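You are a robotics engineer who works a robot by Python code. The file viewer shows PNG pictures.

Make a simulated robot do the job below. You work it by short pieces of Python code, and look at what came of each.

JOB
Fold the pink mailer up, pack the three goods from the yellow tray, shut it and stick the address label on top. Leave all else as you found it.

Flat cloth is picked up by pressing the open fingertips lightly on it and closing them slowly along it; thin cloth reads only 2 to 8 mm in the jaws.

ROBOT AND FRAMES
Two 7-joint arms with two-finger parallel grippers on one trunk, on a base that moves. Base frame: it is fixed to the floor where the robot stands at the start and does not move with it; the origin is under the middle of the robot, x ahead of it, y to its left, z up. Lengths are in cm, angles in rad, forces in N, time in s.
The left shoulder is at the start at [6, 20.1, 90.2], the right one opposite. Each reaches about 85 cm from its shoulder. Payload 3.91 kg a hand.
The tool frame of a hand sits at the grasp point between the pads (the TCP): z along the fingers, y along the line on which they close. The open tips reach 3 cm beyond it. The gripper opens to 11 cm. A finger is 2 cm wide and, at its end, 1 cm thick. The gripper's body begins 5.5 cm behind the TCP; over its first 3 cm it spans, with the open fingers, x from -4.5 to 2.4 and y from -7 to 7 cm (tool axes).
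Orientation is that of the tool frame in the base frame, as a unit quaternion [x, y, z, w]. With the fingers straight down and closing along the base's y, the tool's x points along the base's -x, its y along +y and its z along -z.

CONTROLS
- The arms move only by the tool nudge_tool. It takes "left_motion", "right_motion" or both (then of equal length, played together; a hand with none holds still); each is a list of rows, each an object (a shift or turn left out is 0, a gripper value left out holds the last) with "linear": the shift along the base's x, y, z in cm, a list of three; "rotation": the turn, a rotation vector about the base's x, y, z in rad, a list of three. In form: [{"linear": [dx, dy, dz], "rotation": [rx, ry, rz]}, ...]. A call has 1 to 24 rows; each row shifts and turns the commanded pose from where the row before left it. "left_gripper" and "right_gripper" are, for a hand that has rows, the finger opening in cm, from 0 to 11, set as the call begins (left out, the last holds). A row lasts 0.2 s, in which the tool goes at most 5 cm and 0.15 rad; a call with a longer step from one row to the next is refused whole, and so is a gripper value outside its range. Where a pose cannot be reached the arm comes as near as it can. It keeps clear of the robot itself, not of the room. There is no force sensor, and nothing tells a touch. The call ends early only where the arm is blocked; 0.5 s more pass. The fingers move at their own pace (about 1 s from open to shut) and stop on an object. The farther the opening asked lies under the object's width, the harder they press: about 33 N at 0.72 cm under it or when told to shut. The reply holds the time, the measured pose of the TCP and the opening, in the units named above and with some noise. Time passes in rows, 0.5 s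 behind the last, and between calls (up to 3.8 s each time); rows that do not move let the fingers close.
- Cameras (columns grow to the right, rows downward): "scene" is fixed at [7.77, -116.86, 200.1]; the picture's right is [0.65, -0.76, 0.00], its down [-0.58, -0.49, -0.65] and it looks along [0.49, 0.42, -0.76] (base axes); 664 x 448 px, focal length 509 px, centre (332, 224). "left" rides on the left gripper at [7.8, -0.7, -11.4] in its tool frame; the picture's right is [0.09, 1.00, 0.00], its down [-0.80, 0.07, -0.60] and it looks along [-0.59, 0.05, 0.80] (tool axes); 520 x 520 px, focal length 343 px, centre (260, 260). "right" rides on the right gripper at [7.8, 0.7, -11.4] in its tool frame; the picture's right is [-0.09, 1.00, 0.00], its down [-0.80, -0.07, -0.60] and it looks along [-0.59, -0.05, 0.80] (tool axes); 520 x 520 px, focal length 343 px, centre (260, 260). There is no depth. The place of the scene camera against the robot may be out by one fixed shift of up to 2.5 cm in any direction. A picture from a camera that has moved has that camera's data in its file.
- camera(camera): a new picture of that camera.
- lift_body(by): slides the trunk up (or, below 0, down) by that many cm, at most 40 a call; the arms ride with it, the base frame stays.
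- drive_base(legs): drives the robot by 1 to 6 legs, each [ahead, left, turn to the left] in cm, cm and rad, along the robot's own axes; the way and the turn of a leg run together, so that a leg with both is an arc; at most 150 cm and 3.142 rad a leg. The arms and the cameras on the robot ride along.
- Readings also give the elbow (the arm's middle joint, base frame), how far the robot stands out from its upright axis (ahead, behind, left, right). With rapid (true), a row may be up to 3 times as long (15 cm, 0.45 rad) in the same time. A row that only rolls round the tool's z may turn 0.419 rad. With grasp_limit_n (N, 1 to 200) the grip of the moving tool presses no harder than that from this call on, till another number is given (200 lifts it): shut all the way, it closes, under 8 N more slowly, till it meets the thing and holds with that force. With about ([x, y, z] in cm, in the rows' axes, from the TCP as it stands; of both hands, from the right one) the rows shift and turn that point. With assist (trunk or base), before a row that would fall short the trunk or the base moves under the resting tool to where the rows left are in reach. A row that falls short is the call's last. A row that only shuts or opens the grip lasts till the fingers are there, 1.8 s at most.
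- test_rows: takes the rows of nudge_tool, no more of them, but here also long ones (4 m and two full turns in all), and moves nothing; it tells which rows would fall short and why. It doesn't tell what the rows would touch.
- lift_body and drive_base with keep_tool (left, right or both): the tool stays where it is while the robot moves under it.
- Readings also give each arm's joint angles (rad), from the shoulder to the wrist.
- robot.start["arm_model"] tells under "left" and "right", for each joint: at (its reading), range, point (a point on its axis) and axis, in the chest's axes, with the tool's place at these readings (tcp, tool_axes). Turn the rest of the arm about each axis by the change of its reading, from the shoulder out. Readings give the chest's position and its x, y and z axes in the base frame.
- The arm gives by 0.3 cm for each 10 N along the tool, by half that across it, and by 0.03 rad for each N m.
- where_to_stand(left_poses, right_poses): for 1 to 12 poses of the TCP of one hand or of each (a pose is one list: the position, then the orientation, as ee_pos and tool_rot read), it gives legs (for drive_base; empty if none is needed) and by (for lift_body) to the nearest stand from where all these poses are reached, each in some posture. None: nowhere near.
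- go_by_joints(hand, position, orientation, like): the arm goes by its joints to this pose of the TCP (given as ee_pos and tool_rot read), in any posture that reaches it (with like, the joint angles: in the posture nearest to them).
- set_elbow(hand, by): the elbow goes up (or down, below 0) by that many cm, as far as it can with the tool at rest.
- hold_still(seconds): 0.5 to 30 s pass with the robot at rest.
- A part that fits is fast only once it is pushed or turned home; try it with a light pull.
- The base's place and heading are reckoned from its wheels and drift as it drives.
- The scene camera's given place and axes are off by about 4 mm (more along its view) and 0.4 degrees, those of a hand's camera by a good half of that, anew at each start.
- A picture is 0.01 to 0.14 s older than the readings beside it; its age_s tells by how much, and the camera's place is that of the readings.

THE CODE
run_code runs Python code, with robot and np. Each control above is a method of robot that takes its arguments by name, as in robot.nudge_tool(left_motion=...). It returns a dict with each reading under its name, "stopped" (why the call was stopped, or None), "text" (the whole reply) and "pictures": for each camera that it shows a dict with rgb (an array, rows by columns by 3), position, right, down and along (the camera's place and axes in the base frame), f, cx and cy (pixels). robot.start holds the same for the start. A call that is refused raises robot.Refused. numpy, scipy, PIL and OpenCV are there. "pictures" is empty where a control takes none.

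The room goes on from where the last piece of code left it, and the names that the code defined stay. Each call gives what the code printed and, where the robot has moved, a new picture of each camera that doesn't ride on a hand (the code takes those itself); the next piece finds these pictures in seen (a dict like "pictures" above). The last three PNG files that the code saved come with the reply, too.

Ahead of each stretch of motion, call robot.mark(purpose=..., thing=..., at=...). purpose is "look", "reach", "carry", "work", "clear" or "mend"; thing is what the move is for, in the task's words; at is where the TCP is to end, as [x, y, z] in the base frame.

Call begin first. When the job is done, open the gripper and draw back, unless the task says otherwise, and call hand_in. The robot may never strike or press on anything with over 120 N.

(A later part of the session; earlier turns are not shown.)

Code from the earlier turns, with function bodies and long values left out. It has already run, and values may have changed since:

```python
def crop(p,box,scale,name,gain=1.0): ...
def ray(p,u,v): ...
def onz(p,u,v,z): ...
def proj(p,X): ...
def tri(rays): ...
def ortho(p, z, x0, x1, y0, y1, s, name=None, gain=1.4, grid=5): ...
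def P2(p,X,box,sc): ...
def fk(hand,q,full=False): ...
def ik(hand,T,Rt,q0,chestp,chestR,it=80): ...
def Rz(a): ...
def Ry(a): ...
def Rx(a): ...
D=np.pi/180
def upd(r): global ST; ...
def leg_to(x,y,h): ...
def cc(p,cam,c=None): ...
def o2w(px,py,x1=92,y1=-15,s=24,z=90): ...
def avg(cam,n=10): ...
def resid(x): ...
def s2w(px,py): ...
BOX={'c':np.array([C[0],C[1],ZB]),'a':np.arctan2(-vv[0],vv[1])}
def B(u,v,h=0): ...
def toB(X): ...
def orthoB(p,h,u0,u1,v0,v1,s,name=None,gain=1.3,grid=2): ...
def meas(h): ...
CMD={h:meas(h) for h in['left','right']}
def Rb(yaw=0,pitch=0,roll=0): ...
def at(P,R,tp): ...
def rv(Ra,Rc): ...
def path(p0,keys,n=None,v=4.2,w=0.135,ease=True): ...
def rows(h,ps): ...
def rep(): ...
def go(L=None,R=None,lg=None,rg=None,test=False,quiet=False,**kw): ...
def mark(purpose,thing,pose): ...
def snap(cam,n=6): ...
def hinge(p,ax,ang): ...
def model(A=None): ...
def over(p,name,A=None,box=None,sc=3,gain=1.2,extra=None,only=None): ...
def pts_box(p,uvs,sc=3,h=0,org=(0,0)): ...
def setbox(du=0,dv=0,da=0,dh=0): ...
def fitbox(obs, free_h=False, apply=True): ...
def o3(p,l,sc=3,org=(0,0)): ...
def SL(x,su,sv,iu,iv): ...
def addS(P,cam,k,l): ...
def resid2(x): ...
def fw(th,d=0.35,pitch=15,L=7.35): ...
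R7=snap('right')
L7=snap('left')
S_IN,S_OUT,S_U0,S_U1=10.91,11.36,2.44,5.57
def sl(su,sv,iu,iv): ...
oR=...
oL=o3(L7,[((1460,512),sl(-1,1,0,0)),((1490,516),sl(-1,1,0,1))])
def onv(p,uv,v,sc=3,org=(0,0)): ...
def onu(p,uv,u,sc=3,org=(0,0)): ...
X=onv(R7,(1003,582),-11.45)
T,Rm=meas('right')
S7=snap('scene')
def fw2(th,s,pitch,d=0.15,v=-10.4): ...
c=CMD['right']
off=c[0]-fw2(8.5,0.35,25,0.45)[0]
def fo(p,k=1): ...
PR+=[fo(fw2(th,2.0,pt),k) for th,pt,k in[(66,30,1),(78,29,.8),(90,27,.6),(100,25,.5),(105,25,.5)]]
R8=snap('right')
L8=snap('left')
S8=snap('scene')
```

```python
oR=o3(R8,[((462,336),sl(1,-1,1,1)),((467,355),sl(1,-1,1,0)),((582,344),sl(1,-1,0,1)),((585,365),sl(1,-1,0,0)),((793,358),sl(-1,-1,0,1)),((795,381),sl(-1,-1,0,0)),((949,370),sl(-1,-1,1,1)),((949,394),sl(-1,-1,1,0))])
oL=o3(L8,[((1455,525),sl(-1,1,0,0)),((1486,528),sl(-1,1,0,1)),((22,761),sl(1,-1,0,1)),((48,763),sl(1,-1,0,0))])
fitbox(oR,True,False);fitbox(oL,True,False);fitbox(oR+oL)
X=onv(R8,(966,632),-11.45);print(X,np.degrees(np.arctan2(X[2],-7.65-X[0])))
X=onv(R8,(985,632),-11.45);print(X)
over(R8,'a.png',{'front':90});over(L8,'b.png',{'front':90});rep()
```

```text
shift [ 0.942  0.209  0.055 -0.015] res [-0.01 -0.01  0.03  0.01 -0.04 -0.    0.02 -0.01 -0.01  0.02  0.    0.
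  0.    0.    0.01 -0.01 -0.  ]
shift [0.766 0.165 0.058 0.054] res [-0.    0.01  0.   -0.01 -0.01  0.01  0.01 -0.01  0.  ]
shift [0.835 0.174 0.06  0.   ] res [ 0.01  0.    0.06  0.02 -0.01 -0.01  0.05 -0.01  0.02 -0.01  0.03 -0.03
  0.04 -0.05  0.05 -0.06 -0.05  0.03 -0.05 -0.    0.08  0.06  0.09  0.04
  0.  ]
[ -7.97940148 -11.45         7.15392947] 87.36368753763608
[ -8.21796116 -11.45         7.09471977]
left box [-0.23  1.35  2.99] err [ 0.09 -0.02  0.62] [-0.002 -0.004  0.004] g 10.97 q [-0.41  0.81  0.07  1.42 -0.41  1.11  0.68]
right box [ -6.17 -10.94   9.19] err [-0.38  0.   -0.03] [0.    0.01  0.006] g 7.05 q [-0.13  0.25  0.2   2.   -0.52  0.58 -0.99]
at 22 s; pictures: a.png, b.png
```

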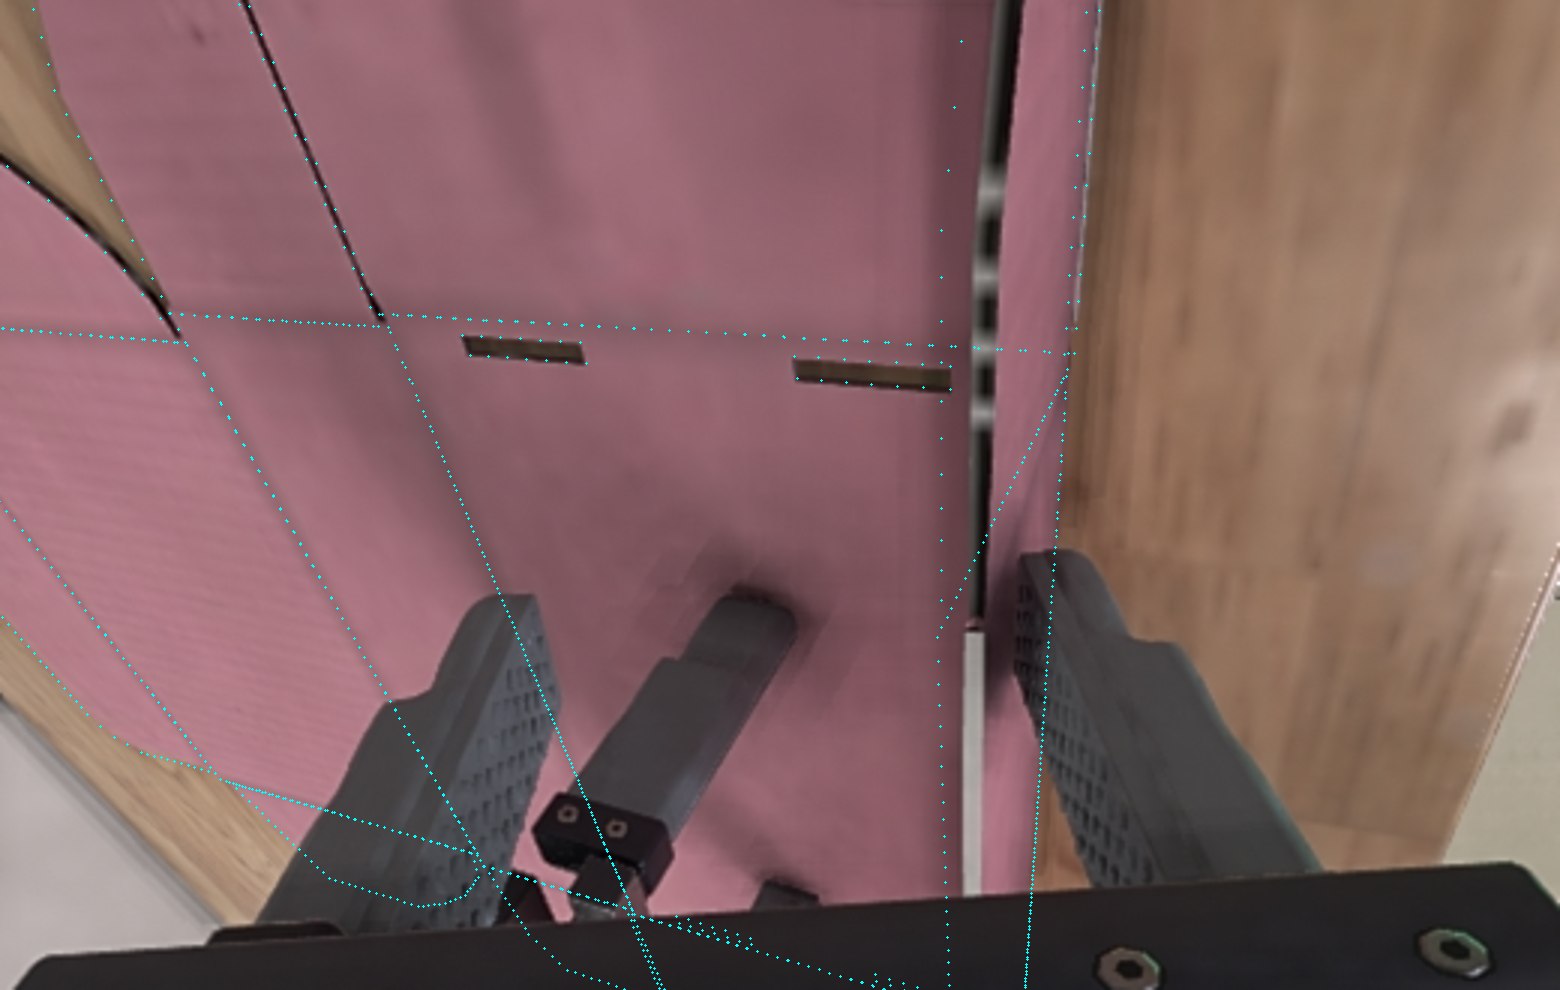

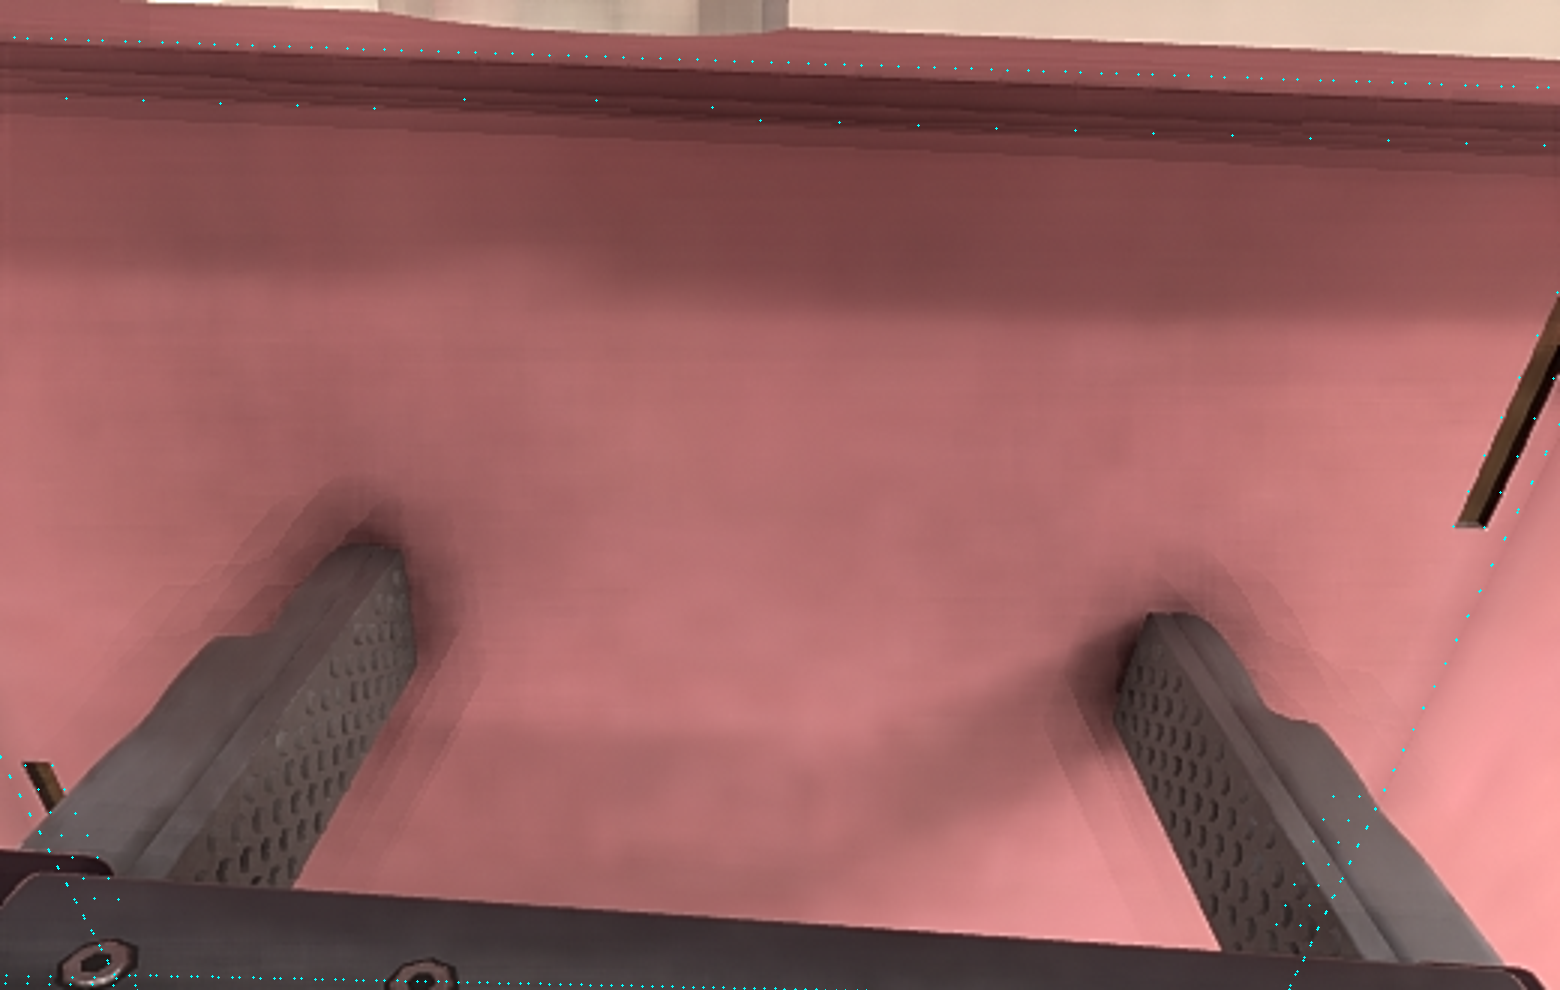

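```python
l0=CMD['left'];lp=(l0[0]+[0,0,-0.3],l0[1])
def tipw(th,r,pitch=25,v=-10.3,du=0.35):
    e=np.array([-np.cos(th*D),0,np.sin(th*D)]);o=np.array([-np.sin(th*D),0,-np.cos(th*D)])
    return at(B(*(np.array([-7.65+du,v,-.1])+r*e+0.1*o)),Rb(90,pitch,12),(0,3.53,3))
print(toB(CMD['right'][0]+CMD['right'][1]@np.array([0,3.53,3])))
PR=[tipw(85,5.5),tipw(88,5.9),tipw(95,6.1),tipw(102,6.2),tipw(107,6.2),tipw(109,6.2)]
mark('work','front wall of the mailer',PR[-1])
go(L=[lp],R=PR)
R9=snap('right',3);L9=snap('left',3)
go(R=[tipw(100,6.2),tipw(88,6.2),tipw(78,6.2),tipw(73,6.2)])
R10=snap('right',3);L10=snap('left',3)
over(R9,'a.png',{'front':109});over(R10,'b.png',{'front':90});over(L10,'c.png',{'front':90})
```

```text
[ -7.70782723 -10.20321887   5.06866486]
t 23.6 chest [16.33, -35.28, 103.23]
left box [-0.22  1.33  2.99] err [ 0.1  -0.04  0.92] [-0.002 -0.004  0.004] g 10.93 q [-0.41  0.81  0.07  1.41 -0.41  1.11  0.68]
right box [ -3.62 -10.97  10.  ] err [-0.21 -0.05  0.05] [-0.002  0.008  0.003] g 7.05 q [-0.09  0.3   0.23  1.9  -0.47  0.62 -1.12]
t 24.8 chest [16.34, -35.28, 103.22]
left box [-0.22  1.33  2.99] err [ 0.1  -0.04  0.92] [-0.002 -0.004  0.004] g 10.93 q [-0.41  0.81  0.07  1.41 -0.41  1.11  0.68]
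right box [ -7.4  -10.95  10.16] err [-0.16 -0.03  0.21] [0.001 0.001 0.003] g 7.03 q [-0.09  0.2   0.24  2.03 -0.46  0.59 -1.09]
at 25 s; pictures: scene, a.png, b.png, c.png
```

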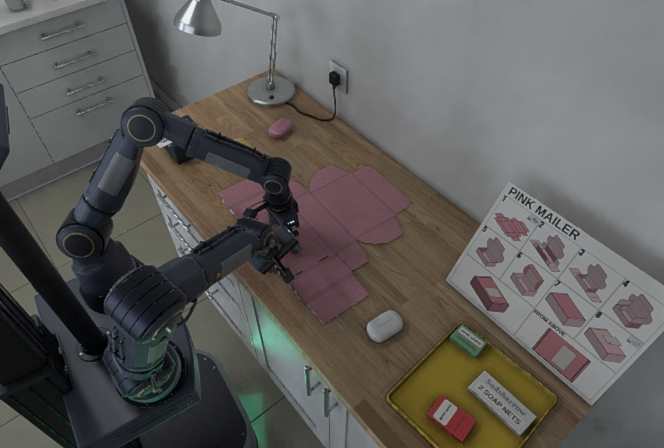

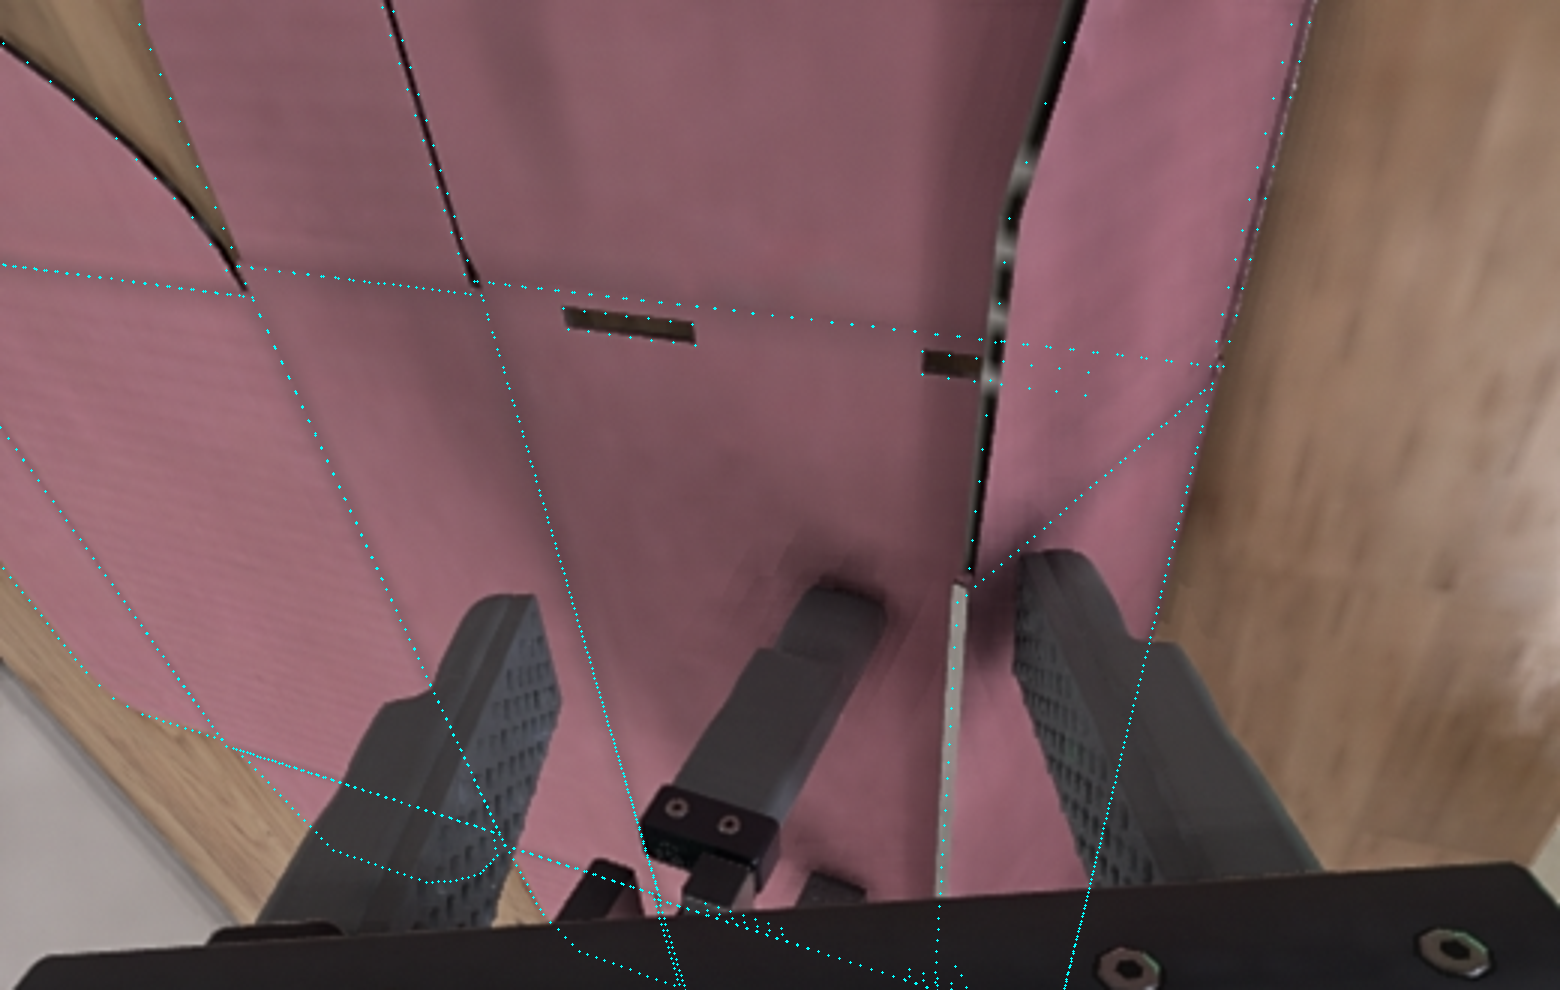

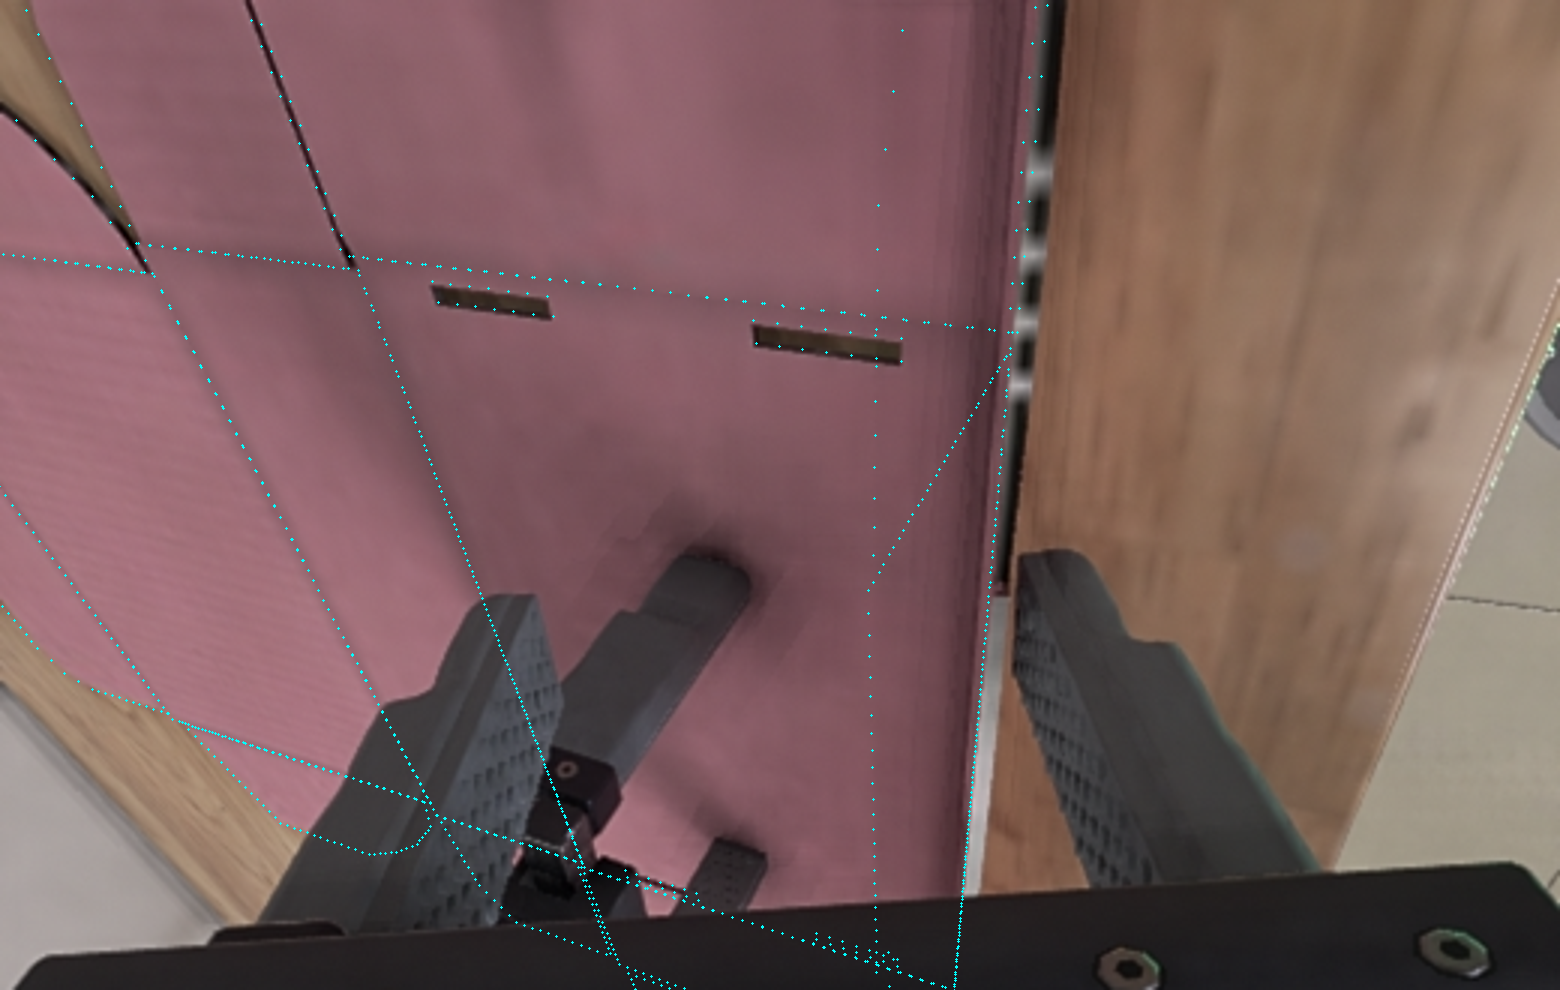

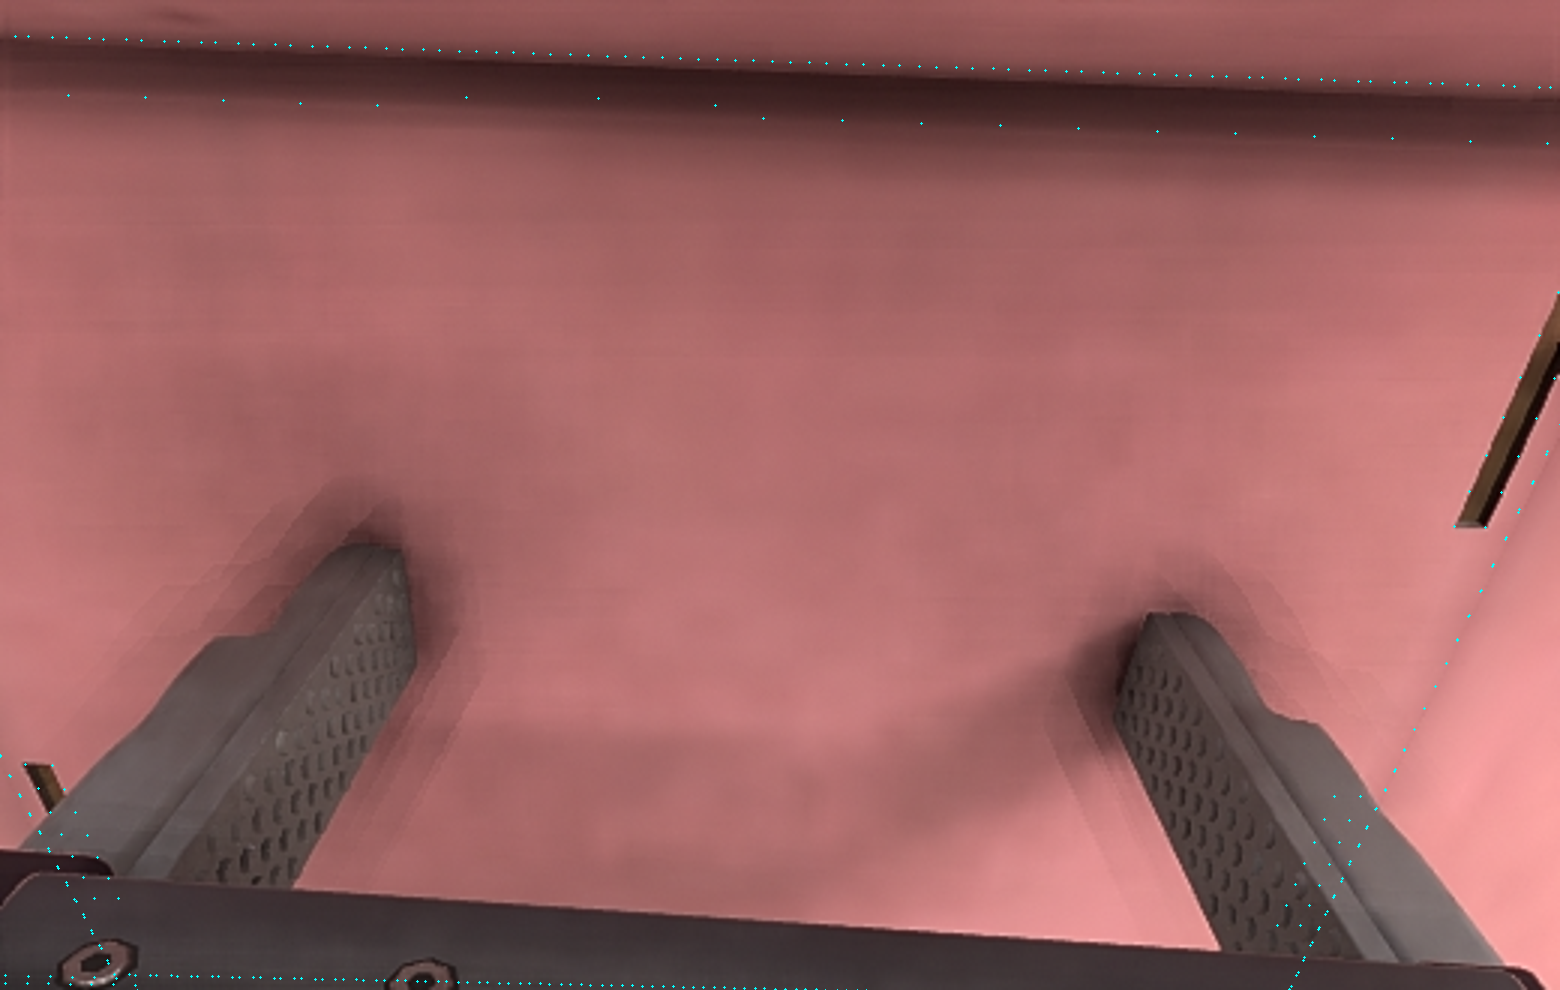

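```python
def wang(p,uv):
    X=onv(p,uv,-11.45);return X.round(2),np.degrees(np.arctan2(X[2]+.1,-7.65-X[0])).round(1)
print(wang(R9,(961,584)),wang(R10,(1000,598)))
go(R=[tipw(64,6.3),tipw(55,6.5)])
R11=snap('right',3);S11=snap('scene',3)
over(R11,'a.png',{'front':70});over(S11,'c.png',{'front':70},sc=6,gain=1.5)
```

```text
(array([ -5.18, -11.45,   6.55]), np.float64(110.4)) (array([ -9.43, -11.45,   6.94]), np.float64(75.8))
t 25.7 chest [16.34, -35.28, 103.23]
left box [-0.22  1.33  2.99] err [ 0.1  -0.04  0.92] [-0.002 -0.004  0.004] g 10.93 q [-0.41  0.81  0.07  1.42 -0.41  1.11  0.68]
right box [ -9.45 -10.96   9.53] err [-0.3  -0.04  0.21] [0.001 0.001 0.003] g 6.98 q [-0.1   0.16  0.23  2.1  -0.48  0.56 -1.07]
at 26 s; pictures: scene, a.png, c.png
```

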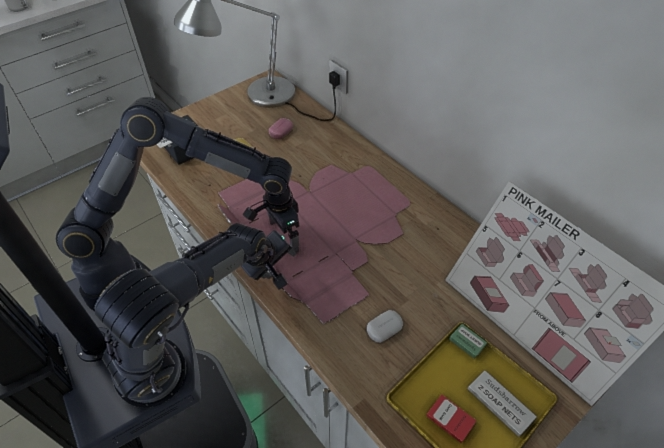

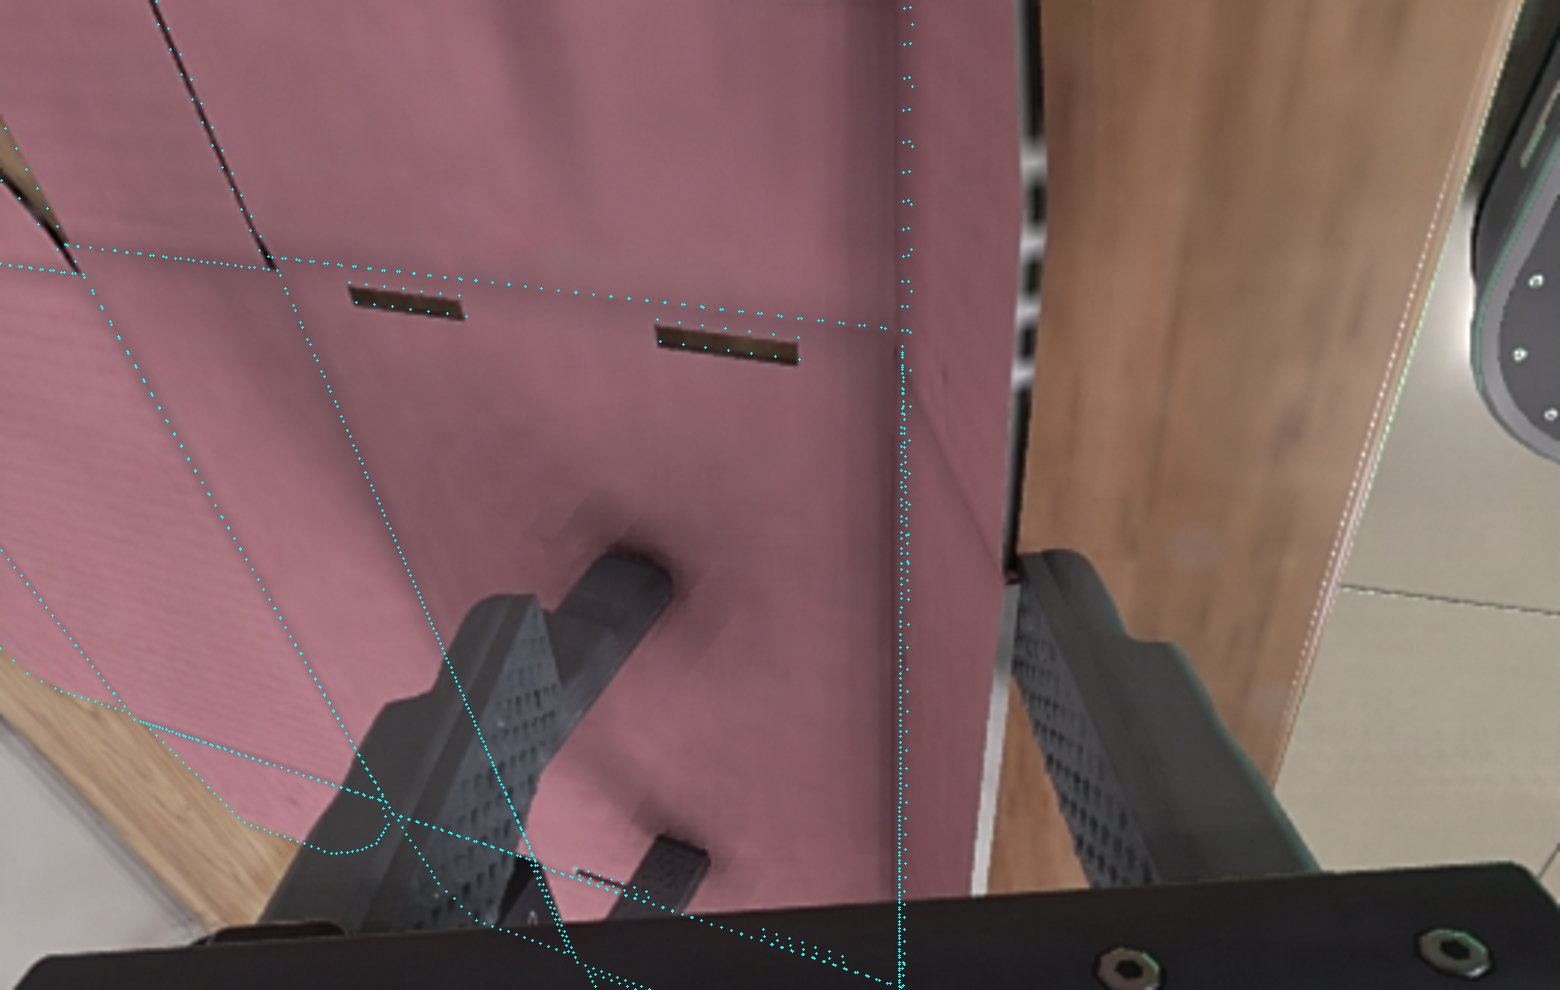

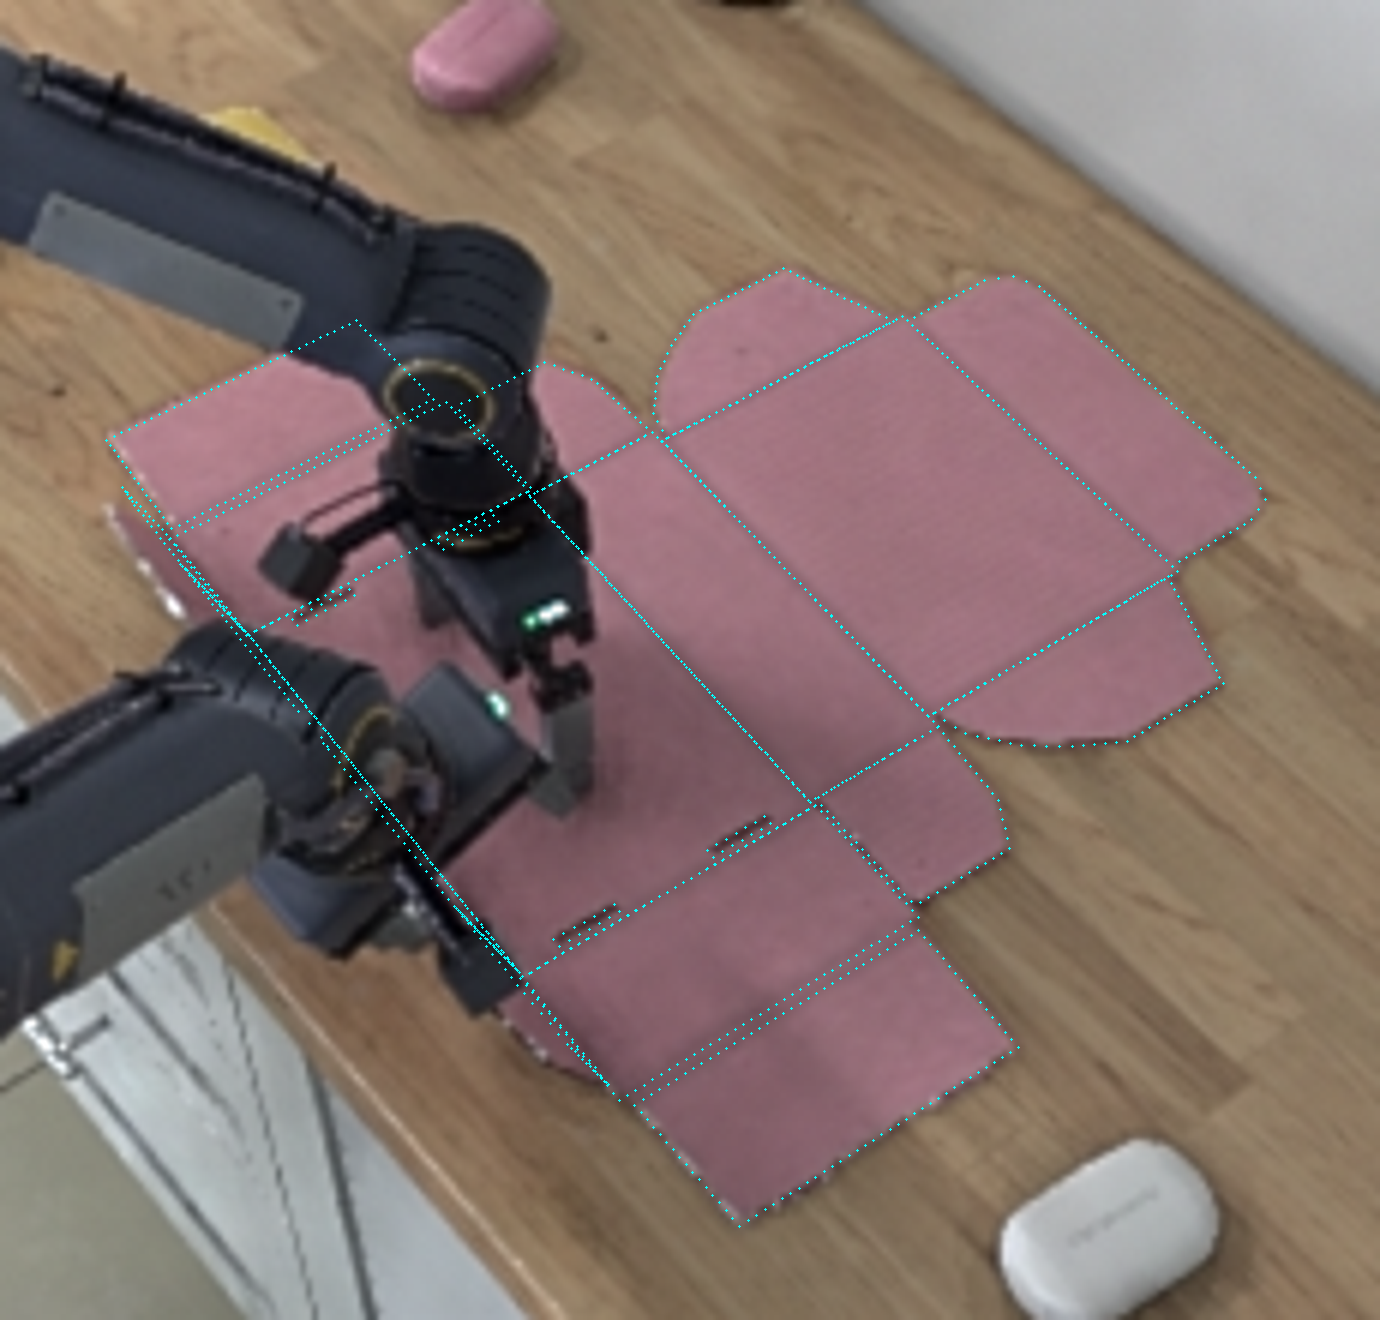

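```python
print(wang(R11,(1012,584)))
def edgew(th,s=1.0,pitch=25,d=0.25): 
    R=Rb(90,pitch,12);e=np.array([-np.cos(th*D),0,np.sin(th*D)]);o=np.array([-np.sin(th*D),0,-np.cos(th*D)])
    return at(B(*(np.array([-7.65+d,-10.3,-.1])+7.35*e+0.1*o)),R,(0,3.53,3-s))
go(R=[edgew(47),edgew(38),edgew(32)])
R12=snap('right',3);S12=snap('scene',3)
over(R12,'a.png',{'front':45});over(S12,'c.png',{'front':45},sc=6,gain=1.5)
```

```text
(array([-11.4 , -11.45,   6.15]), np.float64(59.0))
t 26.6 chest [16.33, -35.28, 103.23]
left box [-0.22  1.33  2.99] err [ 0.1  -0.04  0.92] [-0.002 -0.004  0.004] g 10.93 q [-0.41  0.81  0.07  1.42 -0.41  1.11  0.68]
right box [-11.53 -10.86   7.13] err [-0.22 -0.14  0.16] [0.001 0.001 0.003] g 6.98 q [-0.12  0.16  0.21  2.21 -0.55  0.47 -0.99]
at 27 s; pictures: scene, a.png, c.png
```

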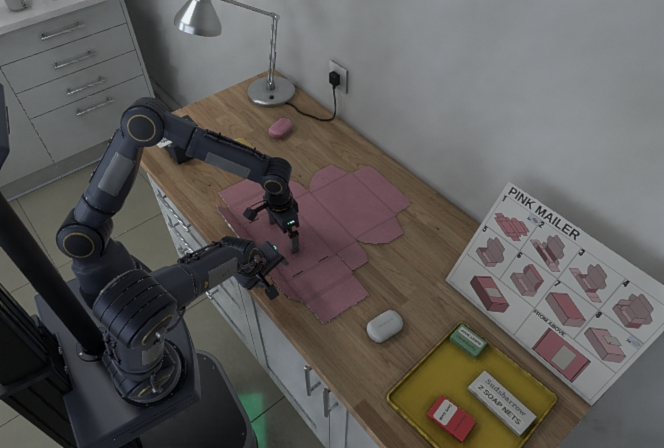

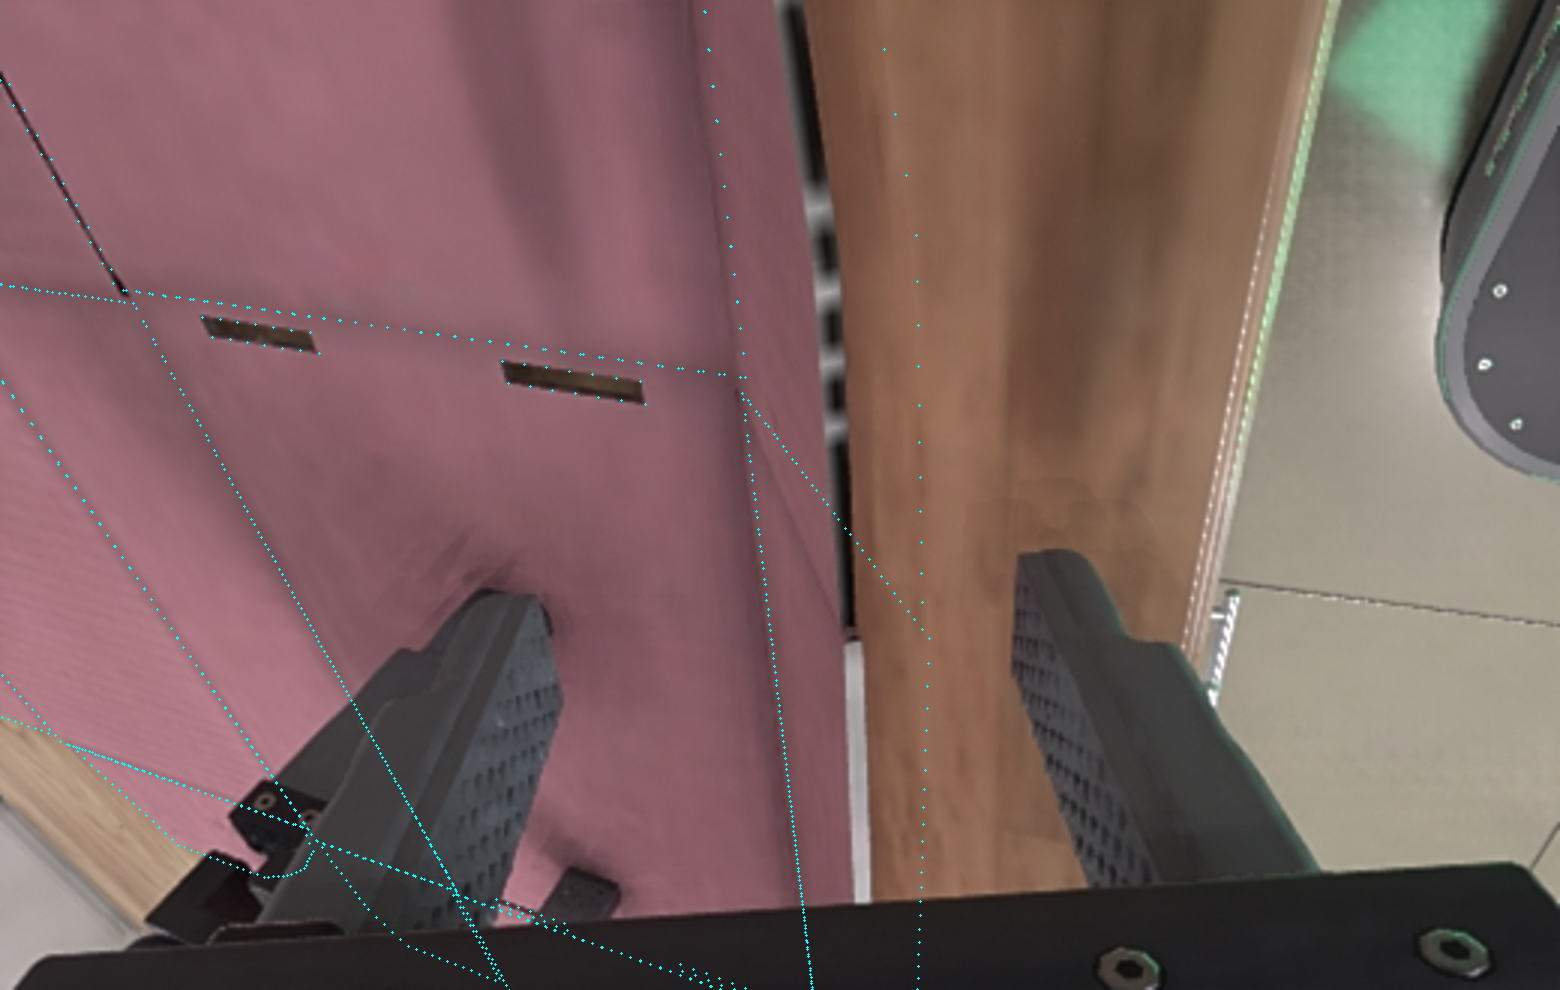

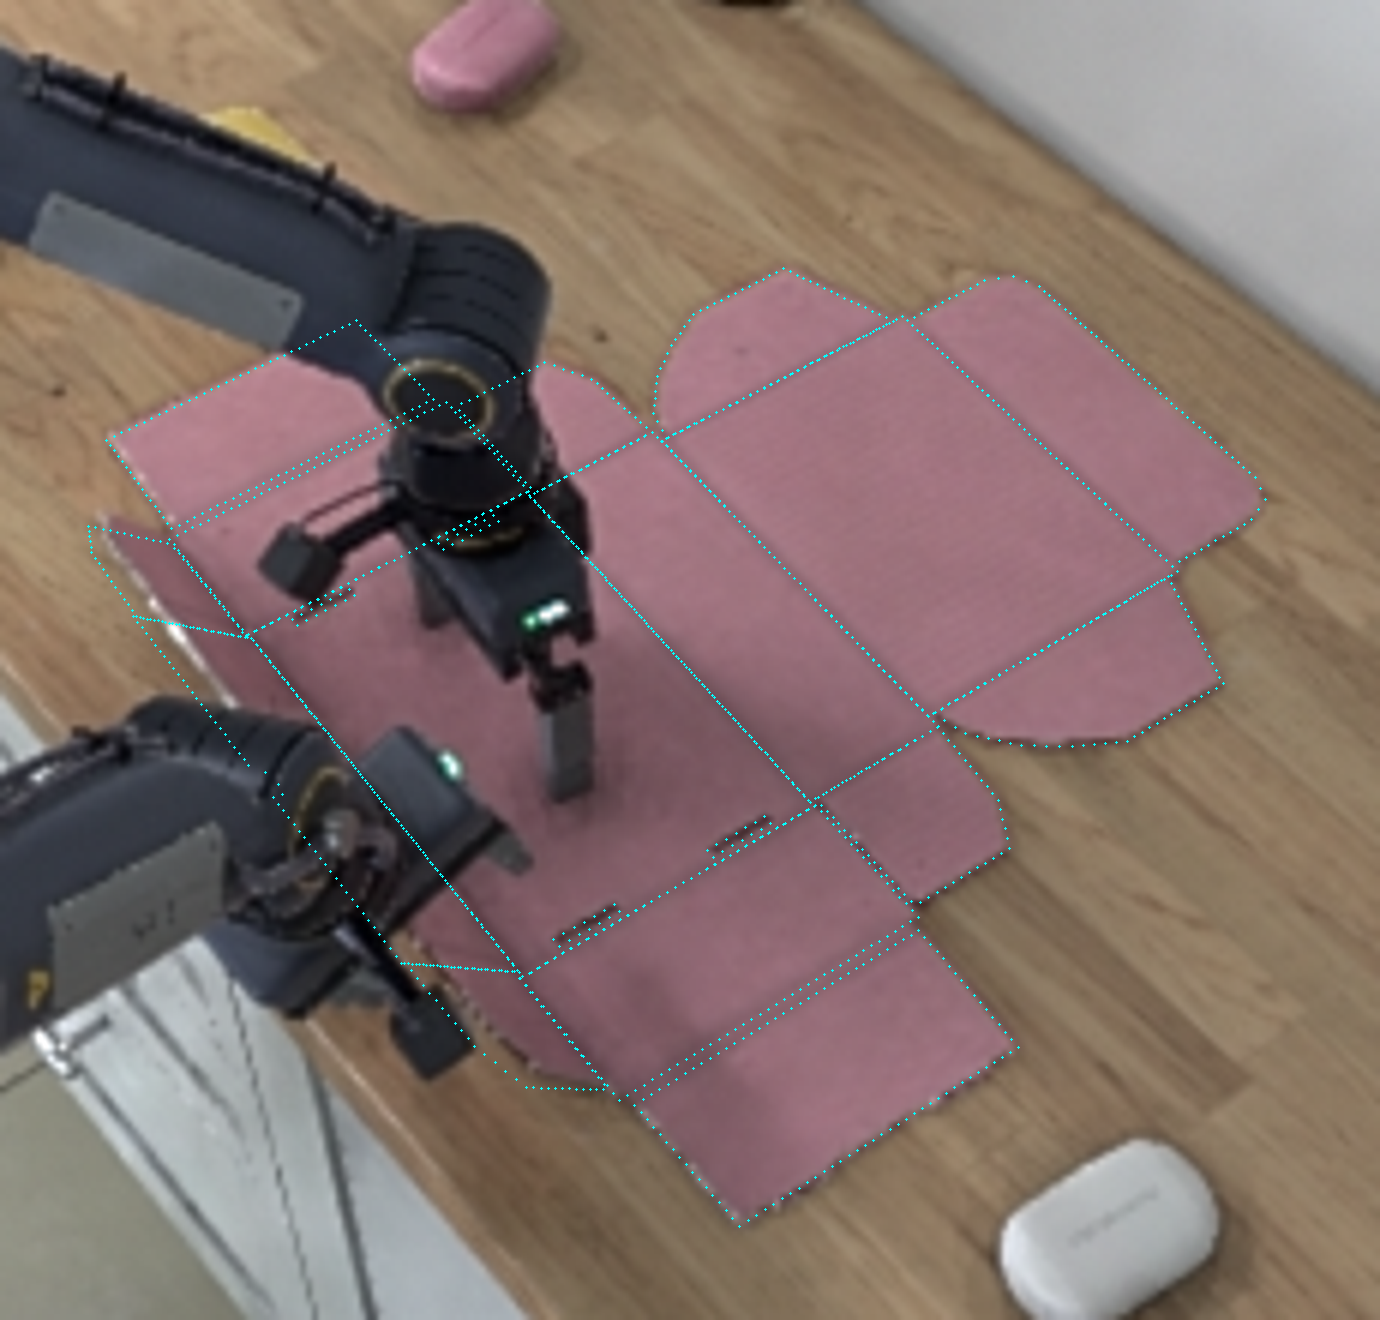

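```python
print(wang(R12,(853,642)))
```

```text
(array([-11.92, -11.45,   5.58]), np.float64(53.1))
at 27 s; pictures: none, as the robot has not moved
```

```python
l0=CMD['left'];Rl=Rb(0,0,0)
u1=(l0[0]+[0,0,1.5],l0[1])
PL=[(l0[0]+[0,0,.8],l0[1]),u1]+path(u1,[at(B(4.2,1.0,0.6),Rl,(0,0,3))],n=3)+[at(B(4.2,1.0,h),Rl,(0,0,3)) for h in(0,-0.55,-0.9)]
PR=path(CMD['right'],[edgew(42),edgew(49,1.2)],n=8)
mark('work','front wall of the mailer',tipw(148,6.2,20,du=0.2))
go(L=PL,R=PR,quiet=True)
PR=[tipw(th,6.2,pt,du=du) for th,pt,du in[(62,25,.3),(78,25,.3),(94,25,.3),(108,25,.3),(120,25,.3),(131,26,.3),(140,28,.3),(145,30,.3),(147,30,.3)]]
go(R=PR)
R13=snap('right',3);L13=snap('left',3)
over(R13,'a.png',{'front':148});over(L13,'b.png',{'front':148})
```

```text
t 30.8 chest [16.25, -35.24, 103.16]
left box [4.07 1.   2.99] err [-0.13  0.    0.89] [ 0.001 -0.006  0.003] g 10.95 q [-0.37  0.91  0.08  1.21 -0.41  1.2   0.68]
right box [ -1.16 -11.05   8.11] err [-0.55 -0.12  0.44] [-0.006  0.019  0.007] g 7.03 q [-0.1   0.38  0.18  1.9  -0.56  0.48 -1.08]
at 31 s; pictures: scene, a.png, b.png
```

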